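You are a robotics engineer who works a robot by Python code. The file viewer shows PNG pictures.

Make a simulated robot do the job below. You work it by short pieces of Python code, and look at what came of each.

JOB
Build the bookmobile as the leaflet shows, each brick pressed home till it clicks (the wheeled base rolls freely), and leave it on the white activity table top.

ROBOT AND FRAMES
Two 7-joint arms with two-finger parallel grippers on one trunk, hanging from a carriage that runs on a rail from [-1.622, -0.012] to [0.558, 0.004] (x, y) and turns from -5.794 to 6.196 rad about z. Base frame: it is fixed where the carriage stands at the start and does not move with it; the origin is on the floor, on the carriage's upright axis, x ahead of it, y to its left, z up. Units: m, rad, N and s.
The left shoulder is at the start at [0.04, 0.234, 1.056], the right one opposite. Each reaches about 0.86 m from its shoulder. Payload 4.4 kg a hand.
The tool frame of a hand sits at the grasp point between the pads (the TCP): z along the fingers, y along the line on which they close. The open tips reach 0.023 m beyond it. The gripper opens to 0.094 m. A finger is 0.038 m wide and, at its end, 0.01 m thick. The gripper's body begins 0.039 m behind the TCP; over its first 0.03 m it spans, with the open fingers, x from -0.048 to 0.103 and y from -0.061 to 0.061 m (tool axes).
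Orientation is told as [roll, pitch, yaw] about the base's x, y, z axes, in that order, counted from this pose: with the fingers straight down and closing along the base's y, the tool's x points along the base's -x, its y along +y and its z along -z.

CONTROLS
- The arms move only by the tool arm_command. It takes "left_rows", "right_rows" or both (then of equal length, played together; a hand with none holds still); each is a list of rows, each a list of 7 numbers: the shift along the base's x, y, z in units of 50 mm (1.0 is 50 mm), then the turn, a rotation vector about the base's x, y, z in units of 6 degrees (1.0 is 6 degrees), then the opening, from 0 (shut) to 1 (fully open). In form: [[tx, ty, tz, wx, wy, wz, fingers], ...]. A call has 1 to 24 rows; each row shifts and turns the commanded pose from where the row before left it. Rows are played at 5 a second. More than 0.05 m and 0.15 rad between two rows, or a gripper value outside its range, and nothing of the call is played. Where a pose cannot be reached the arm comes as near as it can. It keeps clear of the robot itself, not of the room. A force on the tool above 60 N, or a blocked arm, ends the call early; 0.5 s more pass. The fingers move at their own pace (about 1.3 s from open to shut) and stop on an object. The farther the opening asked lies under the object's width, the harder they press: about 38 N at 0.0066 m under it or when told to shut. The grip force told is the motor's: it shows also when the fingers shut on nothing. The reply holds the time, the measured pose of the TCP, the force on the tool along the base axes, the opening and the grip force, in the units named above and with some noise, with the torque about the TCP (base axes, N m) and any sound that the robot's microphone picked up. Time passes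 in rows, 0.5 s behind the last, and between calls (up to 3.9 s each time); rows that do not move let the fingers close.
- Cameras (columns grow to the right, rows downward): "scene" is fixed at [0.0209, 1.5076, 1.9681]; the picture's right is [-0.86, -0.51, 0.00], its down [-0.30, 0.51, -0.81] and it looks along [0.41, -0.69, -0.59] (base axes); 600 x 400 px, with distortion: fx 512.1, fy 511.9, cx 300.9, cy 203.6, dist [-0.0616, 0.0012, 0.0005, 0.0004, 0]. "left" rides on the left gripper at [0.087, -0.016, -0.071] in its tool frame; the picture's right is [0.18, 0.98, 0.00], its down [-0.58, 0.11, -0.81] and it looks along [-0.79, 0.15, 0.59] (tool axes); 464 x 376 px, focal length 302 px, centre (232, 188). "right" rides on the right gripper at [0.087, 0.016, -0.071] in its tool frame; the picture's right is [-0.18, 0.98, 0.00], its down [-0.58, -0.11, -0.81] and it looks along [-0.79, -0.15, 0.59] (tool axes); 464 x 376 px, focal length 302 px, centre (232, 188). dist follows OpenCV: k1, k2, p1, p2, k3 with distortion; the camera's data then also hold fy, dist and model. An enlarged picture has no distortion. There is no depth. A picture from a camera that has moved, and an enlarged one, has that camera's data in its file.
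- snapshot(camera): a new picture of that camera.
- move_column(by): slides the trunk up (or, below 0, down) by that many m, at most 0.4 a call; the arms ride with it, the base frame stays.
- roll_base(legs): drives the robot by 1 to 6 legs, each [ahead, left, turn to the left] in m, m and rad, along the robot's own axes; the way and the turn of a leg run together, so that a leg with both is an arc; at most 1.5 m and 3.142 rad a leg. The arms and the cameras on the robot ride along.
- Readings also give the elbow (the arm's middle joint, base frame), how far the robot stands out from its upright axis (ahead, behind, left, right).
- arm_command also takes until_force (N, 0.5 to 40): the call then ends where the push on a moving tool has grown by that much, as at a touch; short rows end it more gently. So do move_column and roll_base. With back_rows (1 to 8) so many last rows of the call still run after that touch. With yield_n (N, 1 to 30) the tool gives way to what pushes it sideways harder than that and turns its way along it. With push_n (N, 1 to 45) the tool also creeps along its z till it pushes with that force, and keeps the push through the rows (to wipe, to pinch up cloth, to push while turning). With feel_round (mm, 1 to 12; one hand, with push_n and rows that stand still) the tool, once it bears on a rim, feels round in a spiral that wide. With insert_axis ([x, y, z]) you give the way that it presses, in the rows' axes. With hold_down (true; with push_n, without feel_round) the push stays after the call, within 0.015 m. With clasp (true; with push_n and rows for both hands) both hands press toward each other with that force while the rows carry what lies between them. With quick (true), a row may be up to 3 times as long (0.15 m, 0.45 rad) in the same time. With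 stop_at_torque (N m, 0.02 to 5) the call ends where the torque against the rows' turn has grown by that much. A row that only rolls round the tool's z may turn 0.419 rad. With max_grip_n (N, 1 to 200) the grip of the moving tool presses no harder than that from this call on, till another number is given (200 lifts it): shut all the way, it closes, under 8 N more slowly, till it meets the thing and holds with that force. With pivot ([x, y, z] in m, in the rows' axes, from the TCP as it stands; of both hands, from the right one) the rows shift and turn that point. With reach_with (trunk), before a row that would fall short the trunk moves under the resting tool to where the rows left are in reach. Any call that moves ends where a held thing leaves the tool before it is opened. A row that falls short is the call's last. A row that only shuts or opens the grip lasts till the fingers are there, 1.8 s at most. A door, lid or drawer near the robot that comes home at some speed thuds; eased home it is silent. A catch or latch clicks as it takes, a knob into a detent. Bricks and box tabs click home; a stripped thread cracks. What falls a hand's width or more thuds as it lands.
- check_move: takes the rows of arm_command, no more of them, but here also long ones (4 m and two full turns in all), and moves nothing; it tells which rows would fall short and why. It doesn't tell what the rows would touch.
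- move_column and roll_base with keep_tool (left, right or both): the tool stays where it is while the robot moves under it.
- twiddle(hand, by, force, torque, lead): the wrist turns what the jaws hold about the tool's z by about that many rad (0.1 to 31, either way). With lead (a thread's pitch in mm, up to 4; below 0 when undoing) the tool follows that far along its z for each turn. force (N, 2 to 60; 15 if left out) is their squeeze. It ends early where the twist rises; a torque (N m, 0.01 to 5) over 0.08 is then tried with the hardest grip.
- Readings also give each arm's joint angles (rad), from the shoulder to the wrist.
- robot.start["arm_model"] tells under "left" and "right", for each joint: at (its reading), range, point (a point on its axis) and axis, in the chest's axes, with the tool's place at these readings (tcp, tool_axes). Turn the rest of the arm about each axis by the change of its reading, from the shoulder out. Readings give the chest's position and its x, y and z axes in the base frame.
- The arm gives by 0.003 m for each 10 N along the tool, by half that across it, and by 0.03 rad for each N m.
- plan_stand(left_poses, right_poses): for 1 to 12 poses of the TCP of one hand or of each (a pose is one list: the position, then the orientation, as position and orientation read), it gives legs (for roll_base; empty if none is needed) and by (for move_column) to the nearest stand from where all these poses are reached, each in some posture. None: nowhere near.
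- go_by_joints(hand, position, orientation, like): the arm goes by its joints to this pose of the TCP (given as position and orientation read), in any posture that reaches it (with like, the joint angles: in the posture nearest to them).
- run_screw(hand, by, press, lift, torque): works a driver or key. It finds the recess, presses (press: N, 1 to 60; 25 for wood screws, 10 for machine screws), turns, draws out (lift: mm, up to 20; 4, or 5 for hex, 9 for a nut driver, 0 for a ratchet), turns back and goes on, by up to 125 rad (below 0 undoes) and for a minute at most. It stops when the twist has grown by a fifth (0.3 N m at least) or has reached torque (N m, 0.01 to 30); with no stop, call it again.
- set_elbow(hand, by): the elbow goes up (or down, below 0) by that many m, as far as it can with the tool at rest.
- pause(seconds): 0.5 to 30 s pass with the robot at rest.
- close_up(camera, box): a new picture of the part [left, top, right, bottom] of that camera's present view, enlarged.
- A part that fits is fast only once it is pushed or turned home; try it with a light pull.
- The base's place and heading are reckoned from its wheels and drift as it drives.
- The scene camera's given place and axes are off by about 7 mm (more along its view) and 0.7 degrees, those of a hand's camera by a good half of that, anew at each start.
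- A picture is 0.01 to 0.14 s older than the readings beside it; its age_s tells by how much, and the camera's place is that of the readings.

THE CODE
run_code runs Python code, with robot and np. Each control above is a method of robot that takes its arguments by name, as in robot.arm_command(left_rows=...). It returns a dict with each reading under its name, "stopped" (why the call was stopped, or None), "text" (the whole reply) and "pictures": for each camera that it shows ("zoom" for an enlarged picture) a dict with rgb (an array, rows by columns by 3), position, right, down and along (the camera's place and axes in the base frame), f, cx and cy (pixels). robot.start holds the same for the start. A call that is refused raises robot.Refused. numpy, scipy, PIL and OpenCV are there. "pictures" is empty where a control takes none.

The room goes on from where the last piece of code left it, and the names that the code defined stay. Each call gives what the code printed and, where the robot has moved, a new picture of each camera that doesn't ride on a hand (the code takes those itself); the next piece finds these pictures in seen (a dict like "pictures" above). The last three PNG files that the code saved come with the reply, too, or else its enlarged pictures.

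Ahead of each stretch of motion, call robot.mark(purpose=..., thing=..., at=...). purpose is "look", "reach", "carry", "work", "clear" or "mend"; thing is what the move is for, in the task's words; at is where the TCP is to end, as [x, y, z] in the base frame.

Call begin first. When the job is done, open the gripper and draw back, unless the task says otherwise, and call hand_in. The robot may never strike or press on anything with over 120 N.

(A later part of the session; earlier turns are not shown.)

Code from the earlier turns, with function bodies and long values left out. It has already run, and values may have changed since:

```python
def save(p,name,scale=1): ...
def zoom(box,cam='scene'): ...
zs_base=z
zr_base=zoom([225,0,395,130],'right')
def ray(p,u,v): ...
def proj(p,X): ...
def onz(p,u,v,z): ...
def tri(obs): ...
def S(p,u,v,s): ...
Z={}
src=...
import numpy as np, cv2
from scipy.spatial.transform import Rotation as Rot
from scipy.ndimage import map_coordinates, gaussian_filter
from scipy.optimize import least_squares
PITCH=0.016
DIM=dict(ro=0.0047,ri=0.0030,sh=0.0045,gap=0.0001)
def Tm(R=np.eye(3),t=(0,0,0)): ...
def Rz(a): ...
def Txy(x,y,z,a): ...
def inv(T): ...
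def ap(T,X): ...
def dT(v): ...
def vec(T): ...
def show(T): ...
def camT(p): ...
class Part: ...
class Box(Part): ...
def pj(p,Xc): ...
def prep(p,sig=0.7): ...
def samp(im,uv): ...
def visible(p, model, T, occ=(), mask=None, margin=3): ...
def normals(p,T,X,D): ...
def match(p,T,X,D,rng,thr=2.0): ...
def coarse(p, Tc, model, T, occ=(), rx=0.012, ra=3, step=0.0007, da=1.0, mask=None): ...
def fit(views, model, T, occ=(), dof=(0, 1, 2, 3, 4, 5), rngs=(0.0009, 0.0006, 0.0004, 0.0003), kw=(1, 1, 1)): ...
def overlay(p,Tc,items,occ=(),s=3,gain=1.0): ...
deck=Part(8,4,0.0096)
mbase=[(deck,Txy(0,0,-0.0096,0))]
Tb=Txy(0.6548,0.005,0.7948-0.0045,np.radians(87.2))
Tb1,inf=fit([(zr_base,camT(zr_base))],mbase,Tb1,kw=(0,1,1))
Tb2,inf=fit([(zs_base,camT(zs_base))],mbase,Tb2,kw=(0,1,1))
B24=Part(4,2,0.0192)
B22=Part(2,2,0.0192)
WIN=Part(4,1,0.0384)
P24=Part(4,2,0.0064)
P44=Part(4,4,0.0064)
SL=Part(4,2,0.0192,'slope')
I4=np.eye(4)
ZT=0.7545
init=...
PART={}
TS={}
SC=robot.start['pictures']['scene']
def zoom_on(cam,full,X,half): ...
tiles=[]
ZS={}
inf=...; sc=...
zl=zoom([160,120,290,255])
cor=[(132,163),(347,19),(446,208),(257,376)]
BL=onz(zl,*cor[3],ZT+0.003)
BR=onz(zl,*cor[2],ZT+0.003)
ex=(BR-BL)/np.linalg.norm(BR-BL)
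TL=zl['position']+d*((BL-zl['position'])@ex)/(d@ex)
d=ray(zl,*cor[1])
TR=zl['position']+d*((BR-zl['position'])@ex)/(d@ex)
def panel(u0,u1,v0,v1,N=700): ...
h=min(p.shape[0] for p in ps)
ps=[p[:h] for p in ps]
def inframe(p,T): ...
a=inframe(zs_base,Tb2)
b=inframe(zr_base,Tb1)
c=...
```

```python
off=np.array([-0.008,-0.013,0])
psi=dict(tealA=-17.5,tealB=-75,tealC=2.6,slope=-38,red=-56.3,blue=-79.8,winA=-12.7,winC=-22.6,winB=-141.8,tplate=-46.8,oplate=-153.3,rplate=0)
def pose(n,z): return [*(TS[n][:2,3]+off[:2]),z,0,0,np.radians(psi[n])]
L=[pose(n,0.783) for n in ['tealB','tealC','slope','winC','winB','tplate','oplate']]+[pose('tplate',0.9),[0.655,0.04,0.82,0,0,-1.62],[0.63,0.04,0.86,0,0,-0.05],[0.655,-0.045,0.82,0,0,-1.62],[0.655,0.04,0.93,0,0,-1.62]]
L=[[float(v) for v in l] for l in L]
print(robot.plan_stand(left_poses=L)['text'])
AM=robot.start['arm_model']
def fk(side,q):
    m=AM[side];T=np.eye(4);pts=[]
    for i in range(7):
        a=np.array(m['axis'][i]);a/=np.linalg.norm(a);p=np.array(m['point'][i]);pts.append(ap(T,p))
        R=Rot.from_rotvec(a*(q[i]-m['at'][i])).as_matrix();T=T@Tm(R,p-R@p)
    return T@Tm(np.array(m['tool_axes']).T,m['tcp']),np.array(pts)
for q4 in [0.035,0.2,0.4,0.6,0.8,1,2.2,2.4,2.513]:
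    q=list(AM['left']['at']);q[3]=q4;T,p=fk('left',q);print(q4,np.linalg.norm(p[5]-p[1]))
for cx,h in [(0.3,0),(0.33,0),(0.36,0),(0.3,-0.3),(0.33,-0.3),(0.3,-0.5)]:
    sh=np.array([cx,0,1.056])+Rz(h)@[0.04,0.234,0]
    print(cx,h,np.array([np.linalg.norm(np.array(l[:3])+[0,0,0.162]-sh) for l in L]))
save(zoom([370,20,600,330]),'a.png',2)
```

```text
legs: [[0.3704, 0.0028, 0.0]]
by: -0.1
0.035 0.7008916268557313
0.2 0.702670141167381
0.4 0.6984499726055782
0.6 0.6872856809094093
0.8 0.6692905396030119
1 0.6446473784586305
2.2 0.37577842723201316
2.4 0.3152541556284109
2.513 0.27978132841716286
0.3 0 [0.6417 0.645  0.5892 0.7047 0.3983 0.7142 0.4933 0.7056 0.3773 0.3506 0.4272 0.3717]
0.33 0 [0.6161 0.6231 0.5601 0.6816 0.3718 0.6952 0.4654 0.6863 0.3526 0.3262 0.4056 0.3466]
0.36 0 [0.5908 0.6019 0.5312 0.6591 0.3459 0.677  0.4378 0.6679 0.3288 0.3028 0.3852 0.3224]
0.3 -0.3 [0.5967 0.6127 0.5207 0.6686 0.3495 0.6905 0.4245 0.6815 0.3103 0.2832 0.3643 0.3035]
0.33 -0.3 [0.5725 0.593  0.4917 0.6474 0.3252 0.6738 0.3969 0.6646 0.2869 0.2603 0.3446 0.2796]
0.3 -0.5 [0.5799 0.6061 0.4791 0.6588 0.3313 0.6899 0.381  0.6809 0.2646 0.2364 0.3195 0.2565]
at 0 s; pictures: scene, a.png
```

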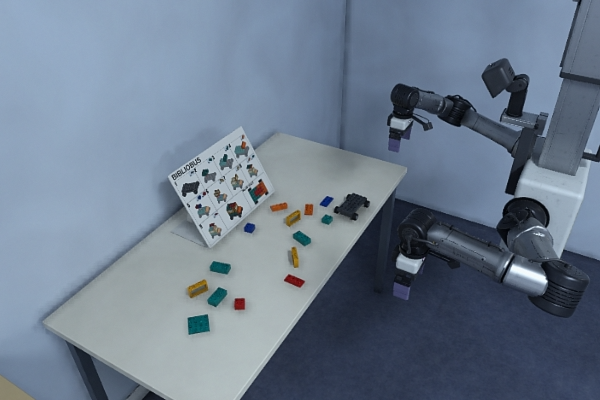

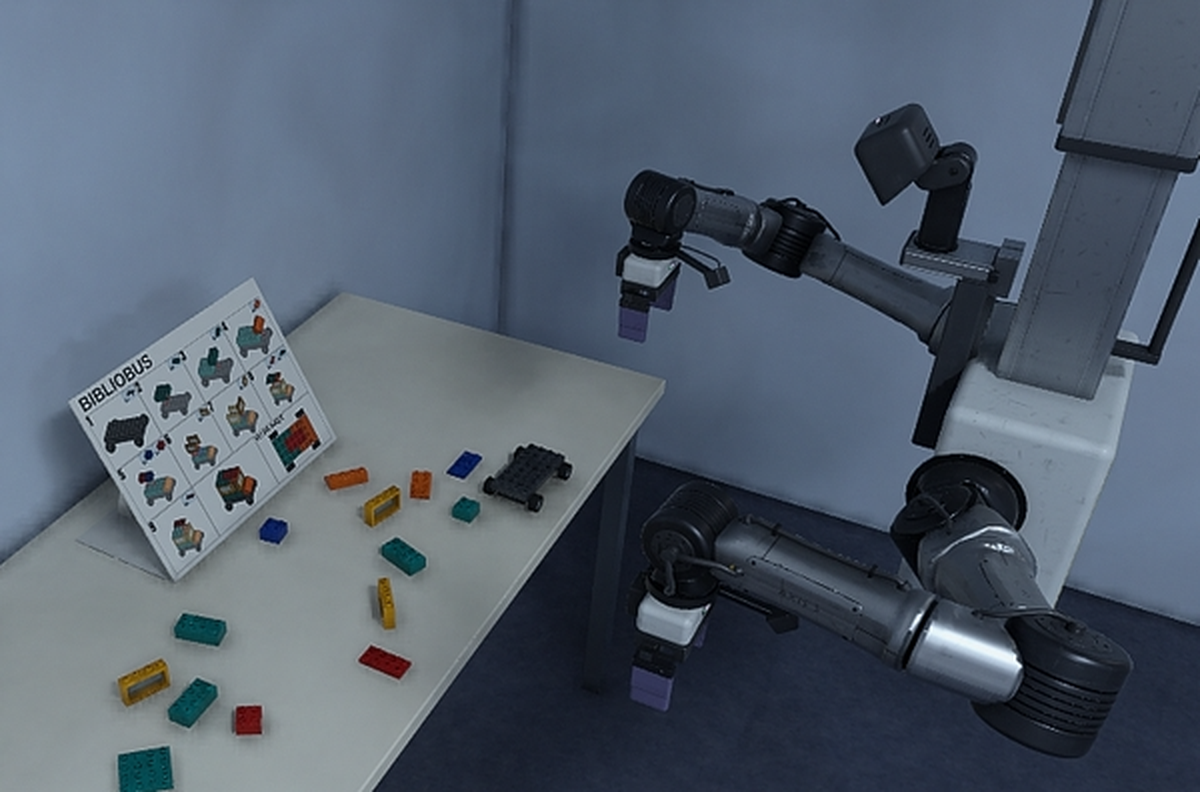

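```python
def chk(side,start,wps):
    rows=[];c=np.array(start,float)
    for w in wps:
        w=np.array(w,float);d=w-c;rows.append([*(d[:3]/0.05),0,0,d[3]/6,0.8]);c=w
    try: return robot.check_move(**{side+'_rows':[[float(v) for v in r] for r in rows]})['text']
    except robot.Refused as e: return 'REF '+str(e)
CX=0.35
def W(n,z): return [TS[n][0,3]+off[0]-CX,TS[n][1,3]+off[1],z,psi[n]]
def C(x,y,z,a): return [x-CX,y,z,a]
s0=[0.2533,0.5584,1.0535,0]
print(chk('left',s0,[W('tealA',0.85),W('tealA',0.785),W('tealA',0.87),C(0.64,0.037,0.87,-93),C(0.64,0.037,0.815,-93),C(0.64,0.037,0.88,-93),W('tealC',0.86),W('tealC',0.785),W('tealC',0.88),C(0.676,0.037,0.88,-3),C(0.676,0.037,0.815,-3)]))
print(chk('left',s0,[W('winC',0.86),W('winC',0.80),W('winC',0.9),C(0.63,0.037,0.92,-3),C(0.63,0.037,0.85,-3),C(0.63,0.037,0.92,-3),W('tplate',0.86),W('tplate',0.78),W('tplate',0.9),C(0.655,0.037,0.92,-93),C(0.655,0.037,0.86,-93)]))
print(chk('left',s0,[W('winB',0.86),W('winB',0.80),W('winB',0.9),C(0.655,-0.02,0.92,-93),C(0.655,-0.02,0.85,-93),W('oplate',0.9),W('oplate',0.78),W('rplate',0.9),W('rplate',0.78),W('blue',0.79),W('slope',0.79),C(0.655,-0.05,0.81,-93)]))
print(chk('right',[0.5152,-0.0435,1.0899,0],[C(0.78,-0.29,1.06,115)]))
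```

```text
every row is in reach
every row is in reach
every row is in reach
every row is in reach
at 0 s; pictures: scene
```

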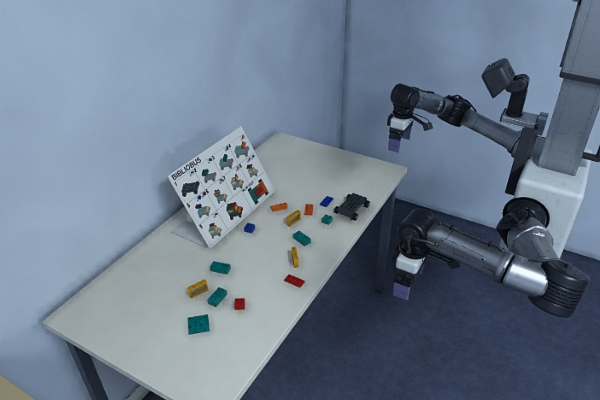

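```python
R0=np.diag([-1.,1,-1])
def toolT(r,side):
    return Tm(Rot.from_euler('xyz',r[side+'_orientation']).as_matrix()@R0,r[side+'_position'])
FULL0={}
for side in ['left','right']:
    p=robot.snapshot(camera=side)['pictures'][side];FULL0[side]=p
    X=inv(toolT(robot.start,side))@camT(p);print(side,X)
    tiles=[]
    for sy in(-1,1):
        pts=ap(toolT(robot.start,side),[[0.019,sy*0.047,0.023],[-0.019,sy*0.047,0.023],[0.019,sy*0.057,0.023],[0.019,sy*0.047,0.0]])
        uv=proj(p,pts[:2]).mean(0);zz=zoom([uv[0]-70,uv[1]-57,uv[0]+70,uv[1]+57],side)
        im=cv2.resize(np.clip(zz['rgb']*1.5,0,255).astype(np.uint8),None,fx=1.6,fy=1.6,interpolation=cv2.INTER_CUBIC)
        for u,v in proj(zz,pts)*1.6: cv2.circle(im,(int(u),int(v)),3,(255,255,0),-1)
        tiles.append(im);FULL0[side,sy]=zz
    save(np.hstack(tiles),side+'.png')
```

```text
left [[ 0.1849 -0.5806 -0.7929  0.0871]
 [ 0.9828  0.1108  0.148  -0.0144]
 [ 0.0019 -0.8066  0.5911 -0.07  ]
 [ 0.      0.      0.      1.    ]]
right [[-0.1878 -0.5816 -0.7915  0.0869]
 [ 0.9822 -0.1091 -0.1529  0.0138]
 [ 0.0026 -0.8061  0.5917 -0.0719]
 [ 0.      0.      0.      1.    ]]
at 0 s; pictures: left.png, right.png
```

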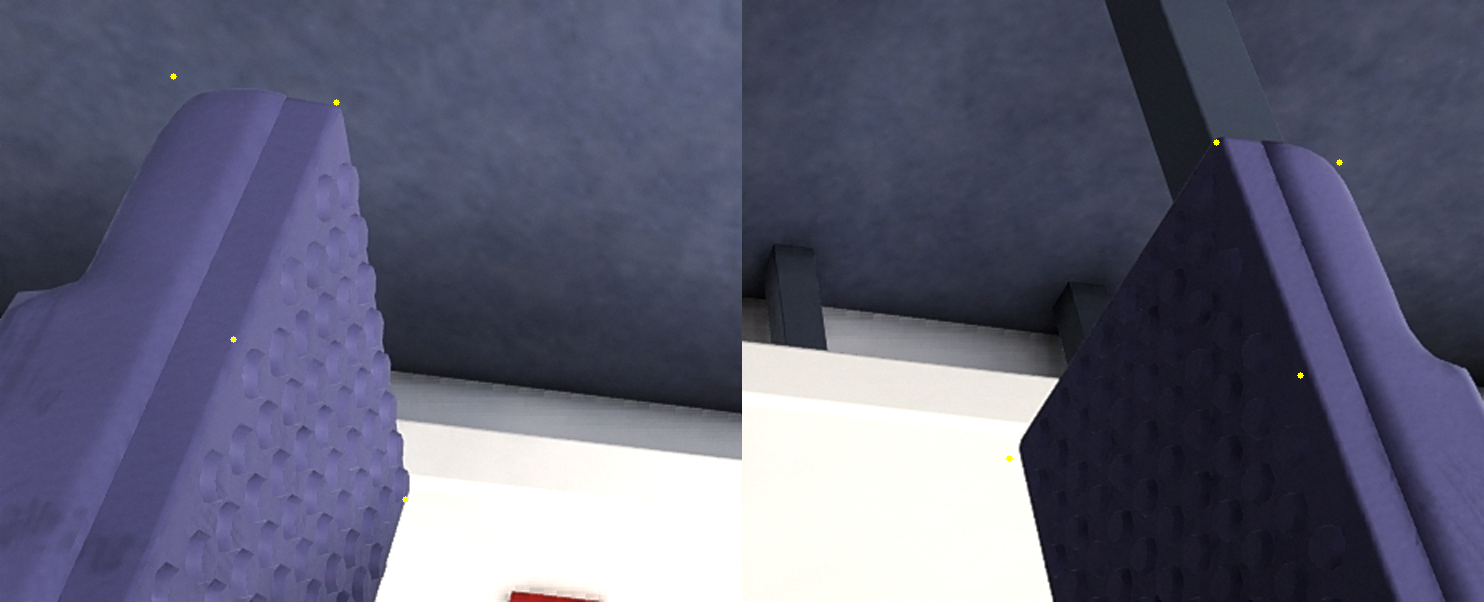

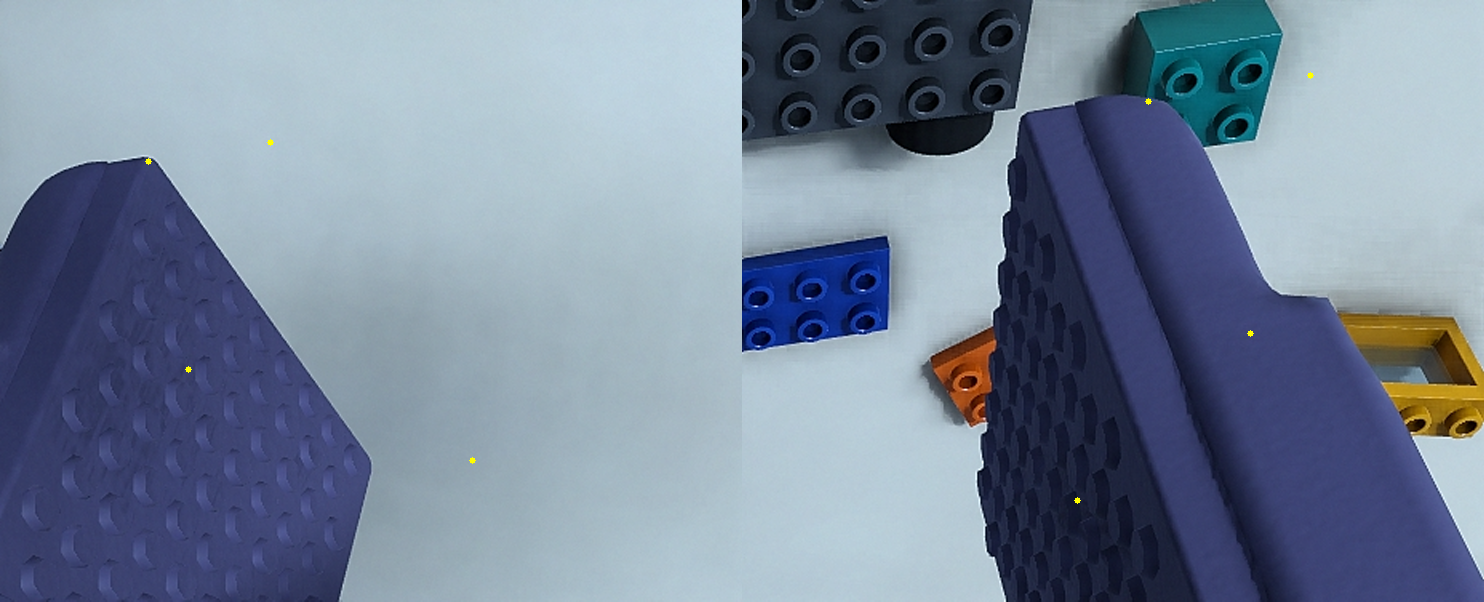

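```python
LOG=[robot.start];last=robot.start
XN={'left':None,'right':None}
for s,sg in(('left',-1),('right',1)):
    t=np.array([0.087,sg*0.016,-0.071]);al=np.array([-0.7929,-sg*0.149,0.5908]);ri=np.array([-sg*0.1847,0.9828,0]);dn=np.cross(al,ri)
    U,_,V=np.linalg.svd(np.c_[ri,dn,al]);XN[s]=Tm(U@V,t)
def fkT(r,s):
    return Tm(np.array(r['chest axes']).T,r['chest position'])@fk(s,r[s+'_joint angles'])[0]
def showtool(T): return show(T@Tm(R0))
def rec(r,s='left',v=True):
    global last
    last=r;LOG.append(r)
    if v:
        known=set(robot.start.keys())
        print('t',r['clock'],'stop:',r['stopped'],'pos',r[s+'_position'],r[s+'_orientation'],'F',r[s+'_contact_force'],'M',r[s+'_torque'],'open',r[s+'_opening'],r[s+'_grasp_force'],{k:r[k] for k in r if k not in known})
    return r
robot.mark(purpose='reach',thing='the bricks on the activity table',at=[0.603,0.56,1.053])
r=rec(robot.roll_base(legs=[[0.35,0.0026,0]]));print(r['text'])
for s in('left','right'):
    p=robot.snapshot(camera=s)['pictures'][s]
    print(s,'read',showtool(toolT(r,s)),'\n fk  ',showtool(fkT(r,s)),'\n cam ',showtool(camT(p)@inv(XN[s])));save(p,s+'.png',2)
```

```text
t 2.9 stop: None pos [0.6187, 0.5594, 1.0539] [0.003, 0.0, -0.005] F [0.8, 0.3, -0.9] M [-0.02, 0.01, -0.06] open 0.0939 0.1 {}
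clock: 2.9
left_position: [0.6187, 0.5594, 1.0539]
left_orientation: [0.003, 0.0, -0.005]
left_contact_force: [0.8, 0.3, -0.9]
left_torque: [-0.02, 0.01, -0.06]
left_opening: 0.0939
left_grasp_force: 0.1
left_joint angles: [0.852, 2.096, -0.681, 2.047, 1.977, -1.62, 0.117]
left_elbow: [0.2932, 0.5693, 1.1846]
right_position: [0.8766, -0.0457, 1.0902]
right_orientation: [0.0, -0.002, -0.007]
right_contact_force: [-0.2, 0.0, -0.3]
right_torque: [0.0, 0.0, 0.0]
right_opening: 0.0938
right_grasp_force: 0.1
right_joint angles: [1.686, 0.298, -1.168, 1.536, 1.676, -2.011, 1.283]
right_elbow: [0.7611, -0.3179, 1.1104]
trunk travel left (down, up): [-0.193, 0.577]
robot x, y, heading: [0.3623, 0.0011, -0.009]
stands out: [0.563, 0.134, 0.645, 0.394]
chest position: [0.3613, 0.0043, 1.055]
chest axes: [[1.0, -0.0063, -0.0003], [0.0063, 1.0, 0.0], [0.0003, 0.0, 1.0]]
left read mm[618.70 559.40 1053.90] deg[0.17 -0.00 -0.29] 
 fk   mm[618.08 562.19 1052.18] deg[0.15 -0.02 -0.32] 
 cam  mm[617.42 559.75 1053.48] deg[0.05 0.09 -0.47]
right read mm[876.60 -45.70 1090.20] deg[0.00 -0.11 -0.40] 
 fk   mm[876.34 -43.47 1088.12] deg[-0.13 0.04 -0.30] 
 cam  mm[876.46 -45.28 1090.06] deg[-0.02 0.03 -0.37]
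at 3 s; pictures: scene, left.png, right.png
```

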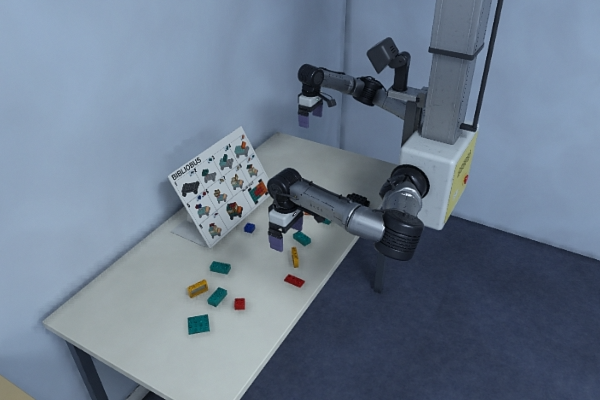

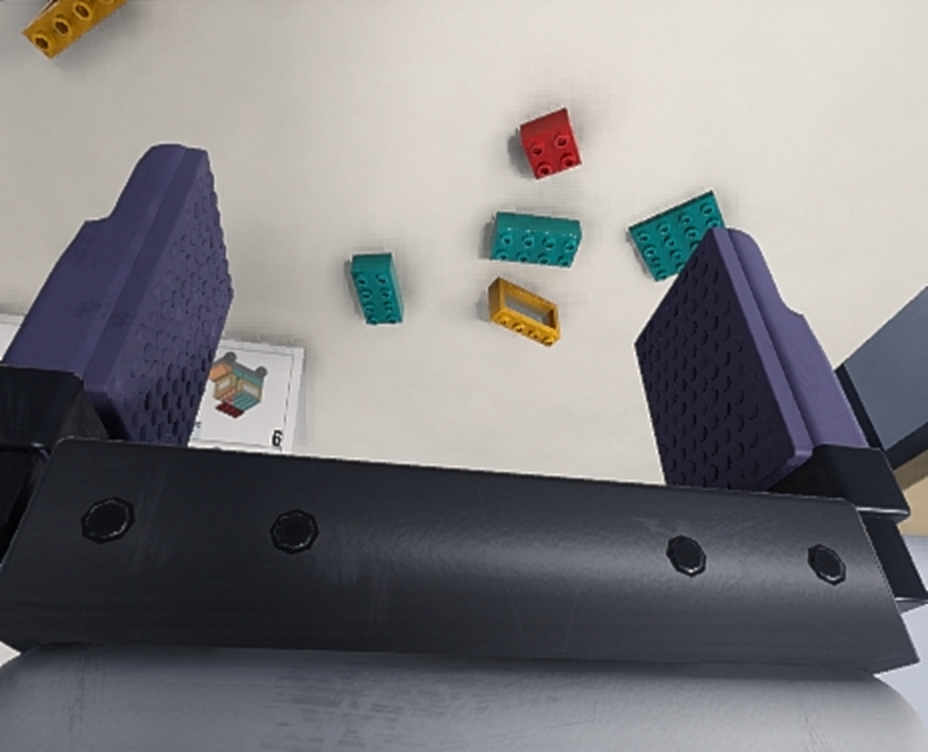

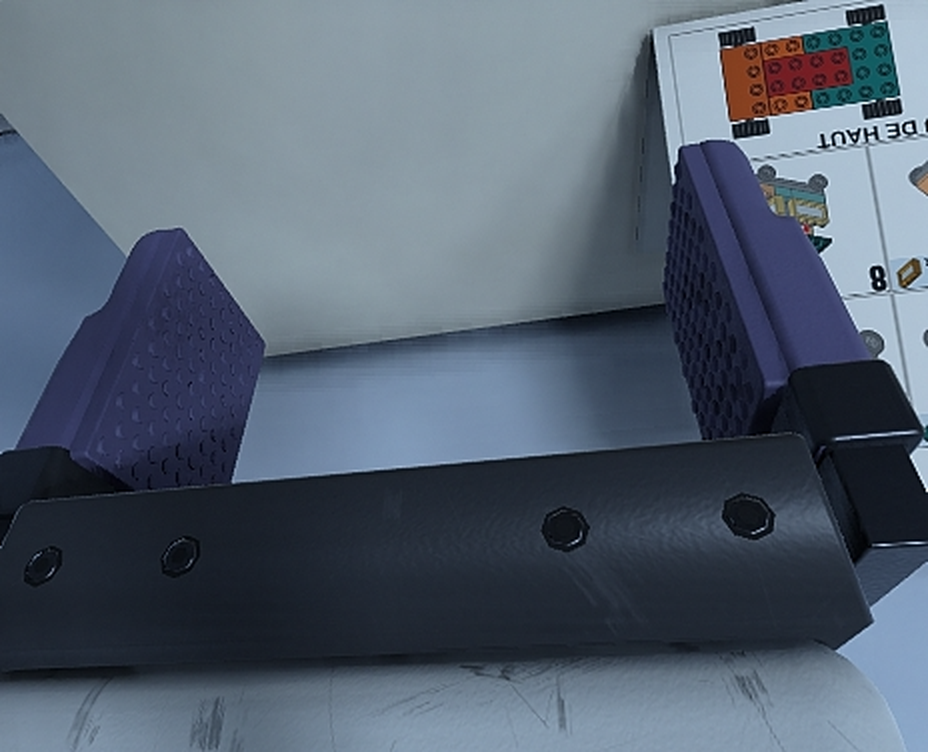

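```python
XC={'left':XN['left'].copy(),'right':Tm(t=(0,0.008,0))@XN['right']}   # calibrated mounts
def tool_of(p,s): return camT(p)@inv(XN[s])
def cam_of(p,s): return tool_of(p,s)@XC[s]
def grip_occ(op,Tt,m=0.0012):
    h=op/2-m;o=[]
    for lo,hi in [((-0.019-m,h,-0.04),(0.019+m,h+0.010+2*m,0.023+m)),((-0.019-m,h,-0.04),(0.019+m,h+0.016+2*m,0.002)),((-0.024,h-0.001,-0.04),(0.024,h+0.022,-0.014))]:
        o.append((Box(lo,hi),Tt));o.append((Box((lo[0],-hi[1],lo[2]),(hi[0],-lo[1],hi[2])),Tt))
    o.append((Box((-0.048,-0.061,-0.1),(0.026,0.061,-0.036)),Tt))
    return o
def corners(model,T):
    return np.vstack([ap(T@Tp,[(sx*q.a,sy*q.b,z) for sx in(-1,1) for sy in(-1,1) for z in(0,q.h+0.0045)]) for q,Tp in model])
def zoom_pts(cam,full,Tc,X,pad=8,minw=78):
    uv=pj(full,ap(inv(Tc),X))+0.5;H,W=full['rgb'].shape[:2]
    lo=np.maximum(uv.min(0)-pad,0);hi=np.minimum(uv.max(0)+pad,[W,H]);c=(lo+hi)/2;w=min(W,max(hi[0]-lo[0],(hi[1]-lo[1])*W/H,minw));h=w*H/W
    c=np.clip(c,[w/2,h/2],[W-w/2,H-h/2]);return zoom([float(v) for v in(c[0]-w/2,c[1]-h/2,c[0]+w/2,c[1]+h/2)],cam)
full=robot.snapshot(camera='left')['pictures']['left'];Tt=tool_of(full,'left');Tc=cam_of(full,'left');occ=grip_occ(0.094,Tt)
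tiles=[];OBS=[]
for n in ['red','tealC','winC','tealB','tplate']:
    m=[(PART[n],I4)];T=Tm(t=off+[0,0,0.003])@TS[n]
    p=zoom_pts('left',full,Tc,corners(m,T),pad=12)
    T,sc=coarse(p,Tc,m,T,occ,rx=0.02,ra=2,step=0.001)
    T,inf=fit([(p,Tc)],m,T,occ,dof=(0,1,2,5));print(n,show(T),round(sc,2),inf['n'],inf['med'],(T-TS[n])[:3,3]*1000)
    OBS.append((n,Tt,inv(Tc)@T));tiles.append(overlay(p,Tc,[(m,T)],occ,s=1))
save(np.vstack([np.hstack(tiles[:3]),np.hstack(tiles[3:]+[tiles[0]*0])]),'a.png')
```

```text
red mm[748.96 642.68 753.82] deg[0.00 0.00 -146.76] 0.61 329 0.256 [  2.7221 -11.1218  -0.6823]
tealC mm[828.02 653.30 756.17] deg[0.00 0.00 -87.77] 0.61 527 0.347 [  2.3938 -12.7219   1.6735]
winC mm[902.34 664.38 753.17] deg[0.00 0.00 -113.31] 0.62 400 0.436 [  7.0448 -12.3844  -1.3281]
tealB mm[904.81 539.18 755.19] deg[0.00 0.00 -165.47] 0.6 546 0.329 [  4.0921 -14.3957   0.6856]
tplate mm[813.92 769.40 754.42] deg[0.00 0.00 -137.43] 0.62 539 0.31 [  4.2483 -11.1618  -0.0811]
at 3 s; pictures: a.png
```

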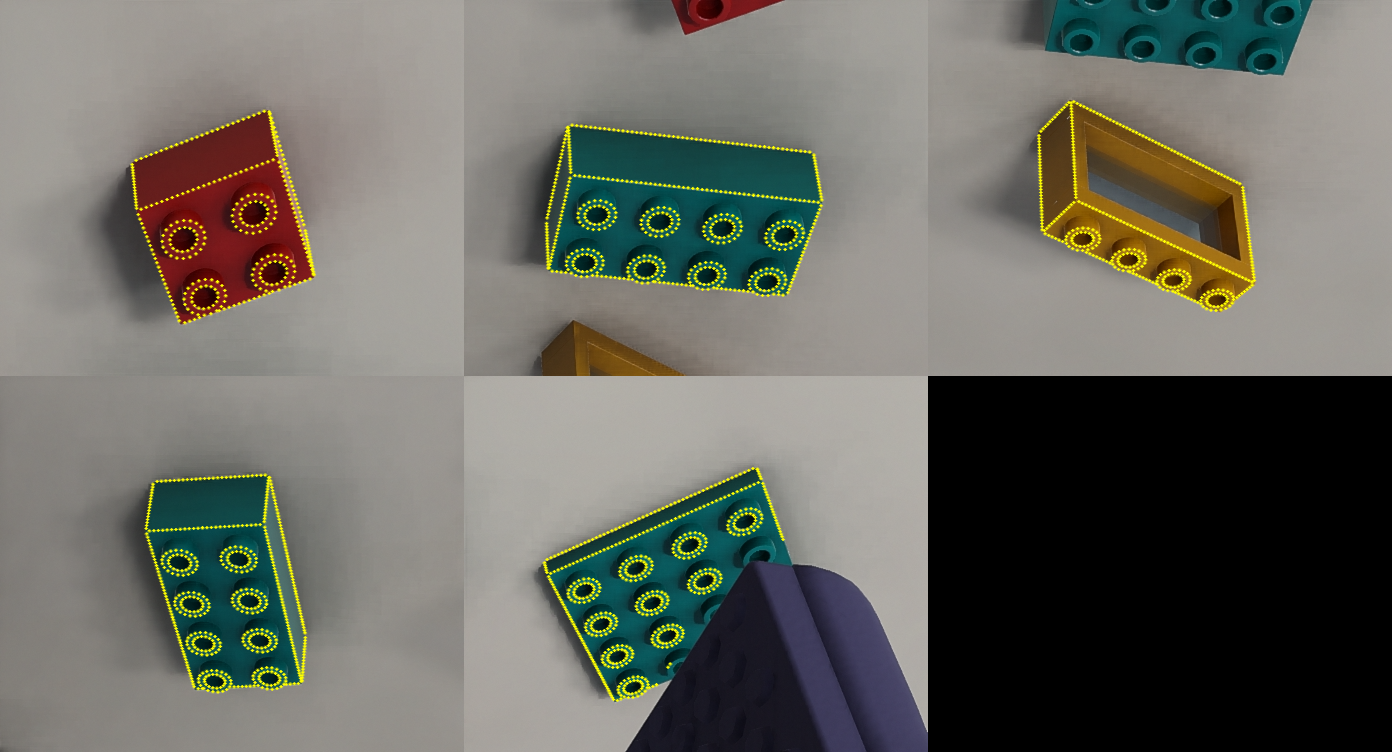

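```python
ZT=0.756
A_=Txy(0.823,0.638,ZT-0.7545,np.radians(-0.5))@Txy(-0.82,-0.65,0,0)
TW={n:A_@TS[n] for n in TS}
CAR=A_@Txy(0.6635,0.0215,0.7872,np.radians(87.4-180));print('car',show(CAR))
def toolpose(x,y,z,psi_deg): return Tm(Rz(np.radians(psi_deg))@R0,(x,y,z))
def now(s='left'):
    return tool_of(robot.snapshot(camera=s)['pictures'][s],s)
OPEN={'left':1.0,'right':1.0}
def path_rows(T0,T1,via=(),op0=1,op1=None,n=None,vmax=0.04,wmax=0.12,rot=(0,1),opr=(0,0.8),rad=0.05):
    P=[T0[:3,3]]+[np.array(v,float) for v in via]+[T1[:3,3]];pts=[P[0]]
    for i in range(1,len(P)-1):
        a=P[i-1]-P[i];b=P[i+1]-P[i];la=np.linalg.norm(a);lb=np.linalg.norm(b)
        A=P[i]+a/la*min(rad,la*0.5);B=P[i]+b/lb*min(rad,lb*0.5)
        pts+=[(1-t)**2*A+2*t*(1-t)*P[i]+t*t*B for t in np.linspace(0,1,12)]
    pts=np.array(pts+[P[-1]]);s=np.r_[0,np.cumsum(np.linalg.norm(np.diff(pts,axis=0),axis=1)+1e-9)];L=s[-1]
    rv=Rot.from_matrix(T1[:3,:3]@T0[:3,:3].T).as_rotvec();op1=op0 if op1 is None else op1
    for N in([n] if n else range(2,25)):
        t=(np.arange(N)+0.5)/N;w=np.minimum(1,np.minimum(t,1-t)/0.25);u=np.r_[0,np.cumsum(w)]/w.sum()
        X=np.c_[[np.interp(u*L,s,pts[:,k]) for k in range(3)]].T;f=np.clip((u-rot[0])/(rot[1]-rot[0]),0,1)
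        d=np.diff(X,axis=0);df=np.diff(f)
        if np.linalg.norm(d,axis=1).max()<=vmax and df.max()*np.linalg.norm(rv)<=wmax: break
    g=op0+(op1-op0)*np.clip((u[1:]-opr[0])/(opr[1]-opr[0]),0,1)
    return [[float(v) for v in(*(d[i]/0.05),*(np.degrees(rv*df[i])/6),g[i])] for i in range(N)]
def cmd(rows,s='left',**k):
    r=robot.arm_command(**{s+'_rows':rows},**k);OPEN[s]=rows[-1][6];return rec(r,s)
def mark(p,t,T): robot.mark(purpose=p,thing=t,at=[round(float(v),4) for v in T[:3,3]])
T0=now();c=TW['tealA'][:3,3];G=toolpose(c[0],c[1],ZT+0.023+0.04,-18.0)
rl=path_rows(T0,G,[G[:3,3]+[0,0,0.08]],1,0.56,n=22);rr=path_rows(now('right'),toolpose(0.79,-0.29,1.06,113),n=22)
print(np.abs(rl).max(0),np.abs(rr).max(0));print(robot.check_move(left_rows=rl,right_rows=rr)['text'])
mark('reach','first teal 2x4 brick',G)
r=rec(robot.arm_command(left_rows=rl,right_rows=rr));OPEN['left']=0.56;print(r['text'])
print('goal',showtool(G))
for s in('left','right'):
    p=robot.snapshot(camera=s)['pictures'][s]
    print(s,'read',showtool(toolT(r,s)),'\n fk  ',showtool(fkT(r,s)),'\n cam ',showtool(camT(p)@inv(XN[s])));save(p,s+'.png',2)
```

```text
car mm[661.02 10.89 788.70] deg[0.00 0.00 -93.10]
[0.1777 0.4233 0.4428 0.0006 0.0008 0.1766 0.997 ] [0.1045 0.2958 0.0363 0.0004 0.     1.142  1.    ]
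every row is in reach
t 7.7 stop: None pos [0.7404, 0.2692, 0.8181] [0.0, 0.003, -0.305] F [0.2, 0.0, -0.4] M [0.01, 0.03, -0.03] open 0.0522 0.0 {"left joints allow a turn about the tool's z of": [3.84, -2.269], "right joints allow a turn about the tool's z of": [4.014, -2.094]}
clock: 7.7
left_position: [0.7404, 0.2692, 0.8181]
left_orientation: [0.0, 0.003, -0.305]
left_contact_force: [0.2, 0.0, -0.4]
left_torque: [0.01, 0.03, -0.03]
left_opening: 0.0522
left_grasp_force: 0.0
left_joint angles: [0.937, 1.068, -1.08, 2.292, 1.302, -1.702, 0.833]
left_elbow: [0.5787, 0.551, 0.9465]
right_position: [0.791, -0.2888, 1.0599]
right_orientation: [-0.001, -0.005, 1.972]
right_contact_force: [0.3, 0.7, 1.0]
right_torque: [0.03, -0.01, -0.03]
right_opening: 0.0938
right_grasp_force: 0.1
right_joint angles: [1.85, 1.038, -1.419, 2.019, 1.881, -1.854, -0.941]
right_elbow: [0.6051, -0.5382, 1.1228]
left joints allow a turn about the tool's z of: [3.84, -2.269]
right joints allow a turn about the tool's z of: [4.014, -2.094]
trunk travel left (down, up): [-0.193, 0.577]
robot x, y, heading: [0.3624, 0.0011, -0.009]
stands out: [0.494, 0.094, 0.624, 0.614]
chest position: [0.3618, 0.0043, 1.0555]
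chest axes: [[1.0, -0.0063, 0.0], [0.0063, 1.0, 0.0001], [0.0, -0.0001, 1.0]]
goal mm[739.67 268.46 819.00] deg[0.00 0.00 -18.00]
left read mm[740.40 269.20 818.10] deg[0.00 0.17 -17.48] 
 fk   mm[741.47 270.75 818.22] deg[-0.05 0.14 -17.53] 
 cam  mm[740.49 269.44 818.66] deg[-0.08 0.28 -17.67]
right read mm[791.00 -288.80 1059.90] deg[-0.06 -0.29 112.99] 
 fk   mm[790.32 -287.87 1058.57] deg[-0.05 -0.18 112.99] 
 cam  mm[790.19 -290.62 1059.76] deg[-0.08 -0.09 113.00]
at 8 s; pictures: scene, left.png, right.png
```

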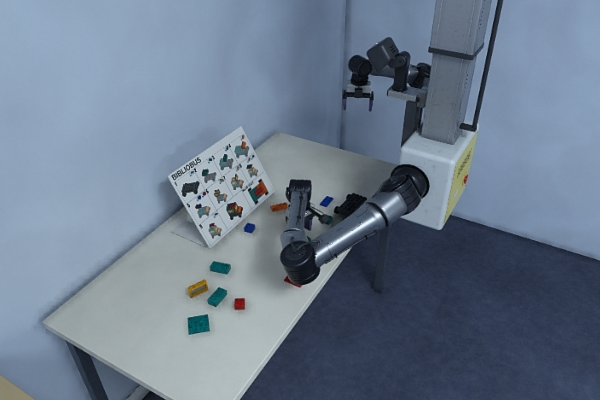

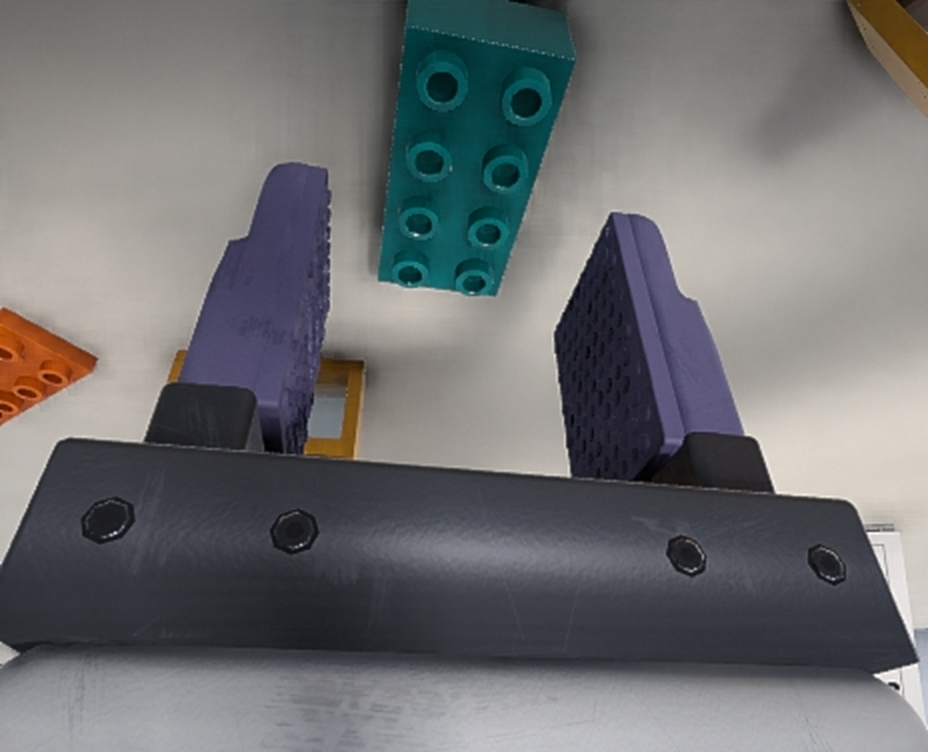

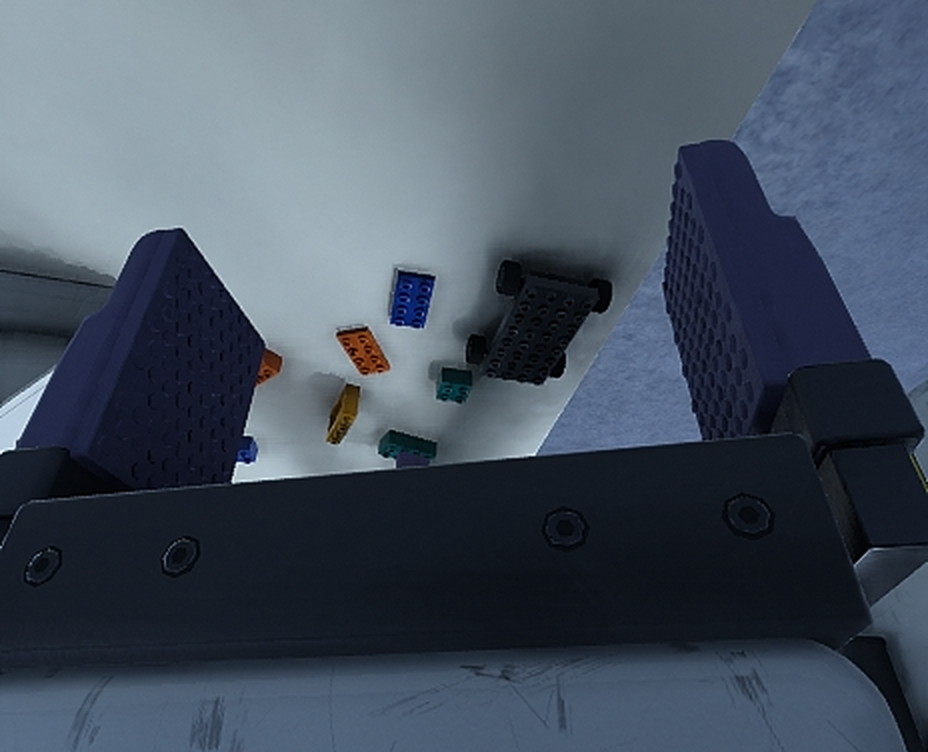

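```python
full=robot.snapshot(camera='left')['pictures']['left'];Tt=tool_of(full,'left');Tc=cam_of(full,'left');occ=grip_occ(last['left_opening'],Tt)
n='tealA';m=[(PART[n],I4)];T=TW[n]
p=zoom_pts('left',full,Tc,corners(m,T),pad=12)
T,sc=coarse(p,Tc,m,T,occ,rx=0.008,ra=2,step=0.0005)
T,inf=fit([(p,Tc)],m,T,occ,dof=(0,1,2,5));print(n,show(T),round(sc,2),inf['n'],inf['med'])
T6,inf=fit([(p,Tc)],m,T,occ);print(n,show(T6),inf['n'],inf['med'])
save(overlay(p,Tc,[(m,T6)],occ,s=3),'a.png')
# joint fit of sizes
def fitdims(inf,T,q):
    def res(x):
        T2=T@dT(np.r_[x[:3]*1e-3,x[3:6]*0.02]);out=[]
        for p,Ci,X,mm,nn,w,K,_ in inf['M']:
            X=X.copy();c=q.studs[np.linalg.norm(X[:,None,:2]-q.studs[None],axis=2).argmin(1)];d=X[:,:2]-c;d/=np.linalg.norm(d,axis=1)[:,None]
            X[K==1,:2]+=d[K==1]*x[6]*1e-3;X[K==2,:2]+=d[K==2]*x[7]*1e-3;X[K>0,2]+=x[8]*1e-3
            for k,a in((0,q.a),(1,q.b)):
                e=(K==0)&(abs(abs(X[:,k])-a)<1e-6);X[e,k]-=np.sign(X[e,k])*x[9]*1e-3
            out.append(((pj(p,ap(Ci@T2,X))-mm)*nn).sum(1)*w)
        return np.concatenate(out)
    o=least_squares(res,np.zeros(10),loss='cauchy',f_scale=0.3);print('d ro,ri,sh,gap',o.x[6:],np.median(abs(o.fun)),show(T@dT(np.r_[o.x[:3]*1e-3,o.x[3:6]*0.02])))
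fitdims(inf,T6,PART[n])
save(zoom([195,5,295,86],'left'),'b.png',2.5)
```

```text
tealA mm[736.18 269.45 756.71] deg[0.00 0.00 161.96] 0.57 455 0.404
tealA mm[736.20 269.31 756.78] deg[0.39 0.67 161.87] 525 0.306
d ro,ri,sh,gap [-0.0675 -0.0843 -0.2008  0.1641] 0.2006662471517176 mm[735.41 269.40 757.80] deg[0.44 0.31 161.91]
at 8 s; pictures: a.png, b.png
```

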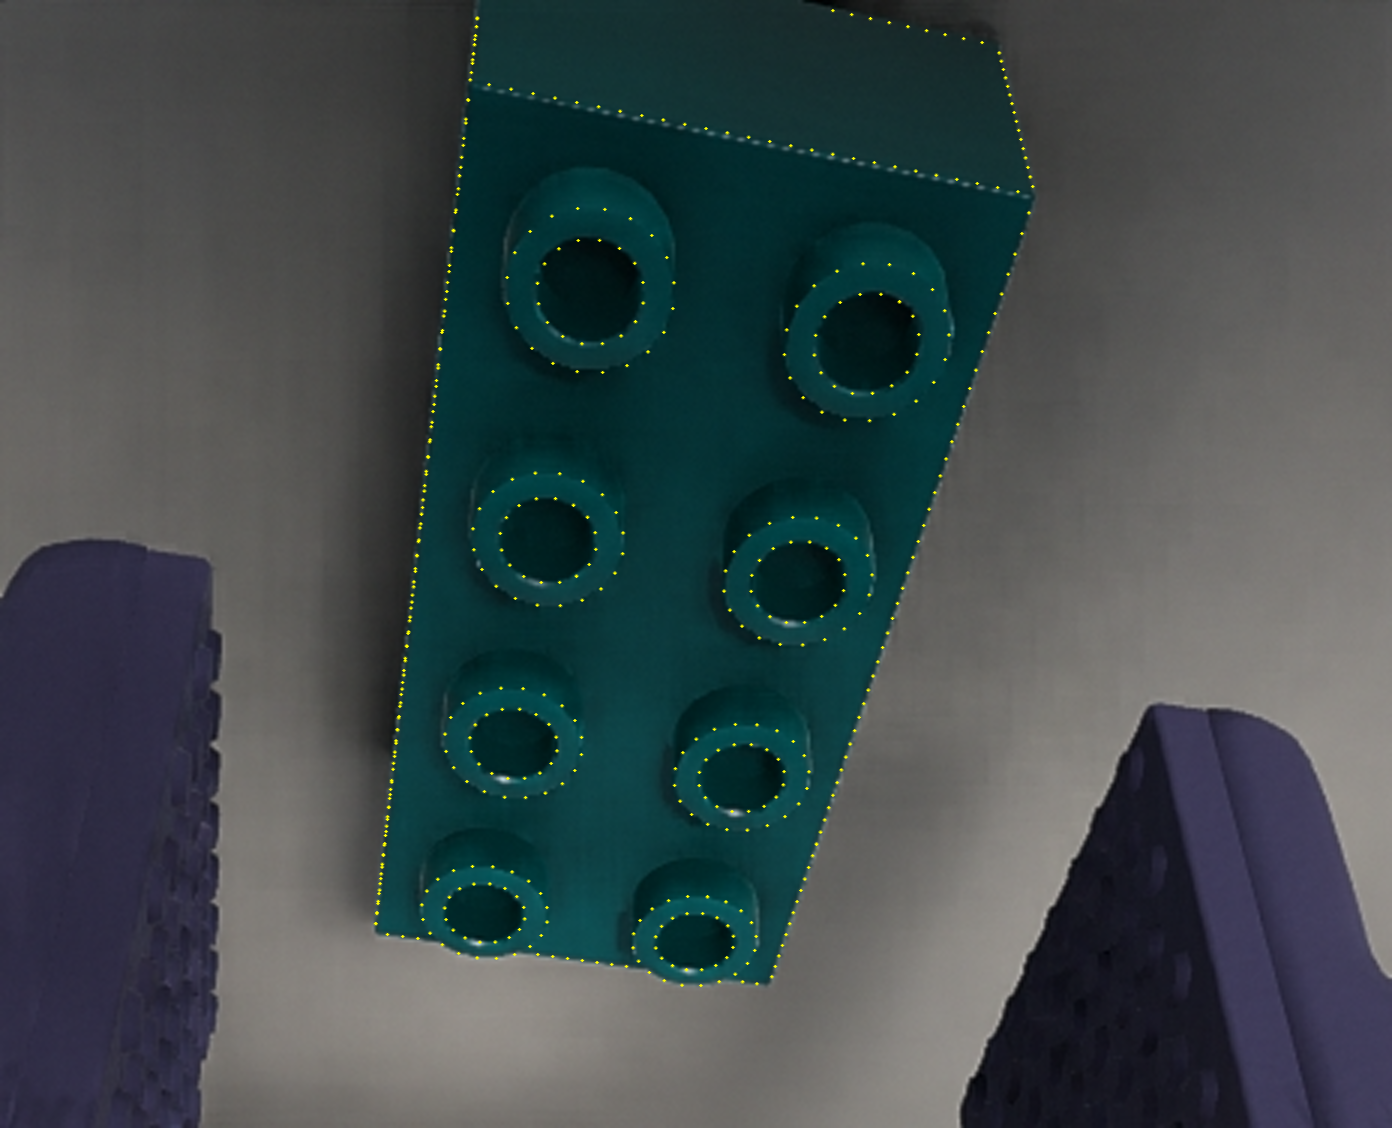

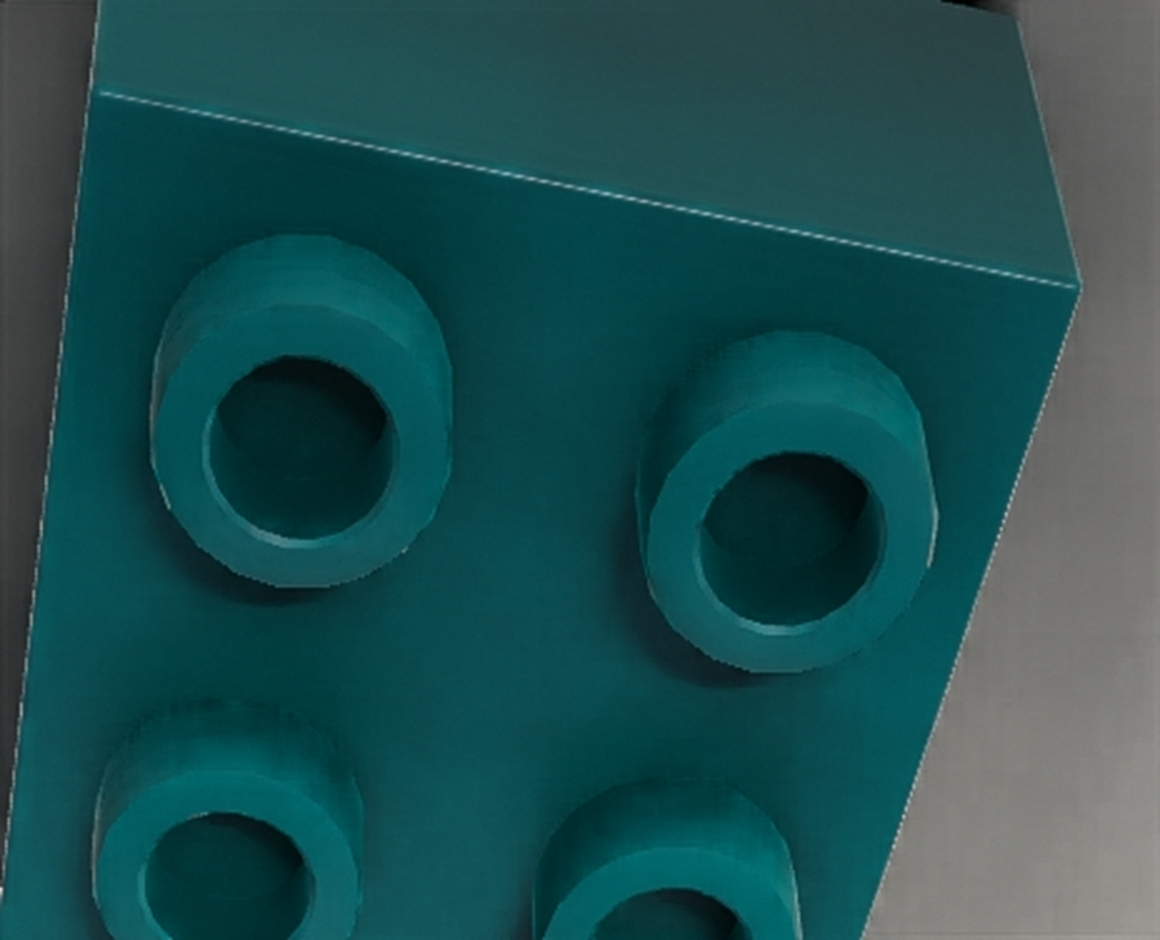

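```python
def tiles_of(cam,full,Tc,X,w=130,pad=6):
    uv=pj(full,ap(inv(Tc),X))+0.5;H,W=full['rgb'].shape[:2];h=w*H/W
    lo=np.maximum(uv.min(0)-pad,0);hi=np.minimum(uv.max(0)+pad,[W,250 if cam!='scene' else H]);out=[]
    def cs(a,b,s,M):
        n=max(1,int(np.ceil((b-a)/s-0.05)));return np.clip([(a+b)/2] if n==1 else np.linspace(a+s/2,b-s/2,n),s/2,M-s/2)
    for y in cs(lo[1],hi[1],h,H):
        for x in cs(lo[0],hi[0],w,W): out.append((zoom([float(x-w/2),float(y-h/2),float(x+w/2),float(y+h/2)],cam),Tc))
    return out
V=tiles_of('left',full,Tc,corners(m,T6),w=80);print(len(V))
for it in range(3):
    T6,inf=fit(V,m,T6,occ,rngs=(0.0004,0.0003));print(show(T6),inf['n'],inf['med']);fitdims(inf,T6,PART[n])
    if it==0: DIM.update(ro=0.00463,ri=0.00292,sh=0.0044,gap=0.0002);B24.build()
    if it==1: DIM.update(ro=0.0046,ri=0.00292,sh=0.0043,gap=0.0003);B24.build()
```

```text
6
mm[735.88 269.27 757.16] deg[0.61 0.64 161.88] 879 0.757
d ro,ri,sh,gap [-0.0675 -0.0818 -0.4148  0.1658] 0.25851557718704155 mm[735.19 269.34 758.24] deg[0.67 0.16 161.92]
mm[735.46 269.35 757.70] deg[0.55 0.37 161.91] 881 0.411
d ro,ri,sh,gap [ 0.0032 -0.004  -0.2748  0.0775] 0.23878521501575978 mm[735.19 269.40 758.20] deg[0.52 0.13 161.94]
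mm[735.12 269.41 758.14] deg[0.53 0.11 161.94] 875 0.509
d ro,ri,sh,gap [ 0.032  -0.0039 -0.1774 -0.0185] 0.22288660343235692 mm[735.19 269.41 758.21] deg[0.51 0.14 161.94]
at 8 s; pictures: 081_zoom.png, 082_zoom.png, 083_zoom.png
```

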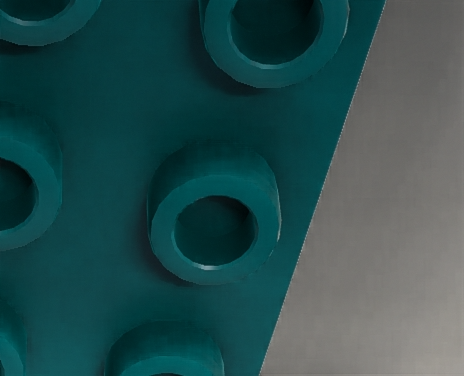

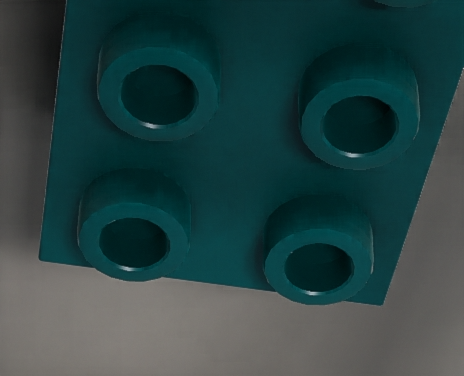

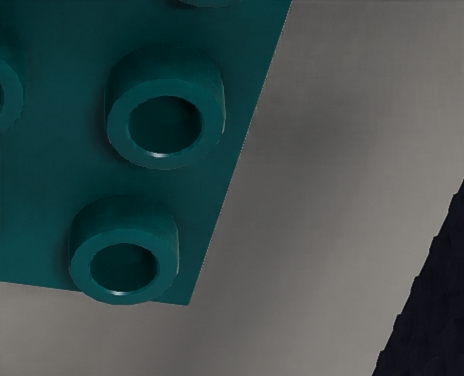

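```python
DIM.update(ro=0.00463,ri=0.00292,sh=0.0041,gap=0.00027)
for q in(B24,B22,WIN,P24,P44,SL,deck): q.build()
ZT=0.758;OBS=[('tealA',Tt,inv(Tc)@T6)];TW['tealA']=T6
G=toolpose(0.7352,0.2694,ZT+0.023+0.0068,-18.06)
mark('reach','first teal 2x4 brick',G)
rows=path_rows(now(),G,op0=0.56,op1=0.45,n=5,opr=(0,1))+[[0,0,0,0,0,0,0.45],[0,0,0,0,0,0,0]]
r=cmd(rows)
def view(s='left'):
    global full,Tt,Tc,occ
    full=robot.snapshot(camera=s)['pictures'][s];Tt=tool_of(full,s);Tc=cam_of(full,s);occ=grip_occ(last[s+'_opening'],Tt)
def locate(m,T,extra=(),rx=0.004,ra=2,w=130,dof=(0,1,2,3,4,5),name='',kw=(1,1,1)):
    oc=list(occ)+list(extra)
    p=zoom_pts('left',full,Tc,corners(m,T),pad=12)
    sc=0
    if rx: T,sc=coarse(p,Tc,m,T,oc,rx=rx,ra=ra,step=0.0005)
    T,inf=fit([(p,Tc)],m,T,oc,dof=(0,1,2,5),rngs=(0.001,0.0007,0.0005))
    V=tiles_of('left',full,Tc,corners(m,T),w=w)
    T,inf=fit(V,m,T,oc,dof=dof,rngs=(0.0006,0.0004,0.0003,0.00025),kw=kw)
    print(name,show(T),'score %.2f'%sc,inf['n'],'/',inf['of'],'med',inf['med'],'tiles',len(V));return T
def pic(items,name='a.png',box=(72,0,392,259),s=2.4,gain=1.4):
    p=zoom(list(box),'left');save(overlay(p,Tc,items,occ,s=s,gain=gain),name)
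view();print('tool',showtool(Tt),'goal',showtool(G))
T=locate(m,T6,name='held');H=inv(Tt)@T;print('in tool',show(Tm(R0)@H));pic([(m,T)])
```

```text
t 10.2 stop: None pos [0.7346, 0.2681, 0.7891] [0.005, -0.002, -0.323] F [0.2, 0.3, -0.1] M [0.0, 0.03, -0.04] open 0.0306 37.7 {'left_mean force': [-0.08, -0.02, -0.04], 'right_mean force': [-0.09, 0.01, 0.02], "left joints allow a turn about the tool's z of": [3.84, -2.269]}
tool mm[733.76 269.30 788.16] deg[0.19 -0.07 -18.41] goal mm[735.20 269.40 787.80] deg[0.00 0.00 -18.06]
held mm[733.75 268.23 758.39] deg[0.63 0.28 161.89] score 0.59 464 / 466 med 0.374 tiles 2
in tool mm[0.29 -1.12 -29.77] deg[0.82 0.21 -179.70]
at 10 s; pictures: scene, a.png
```

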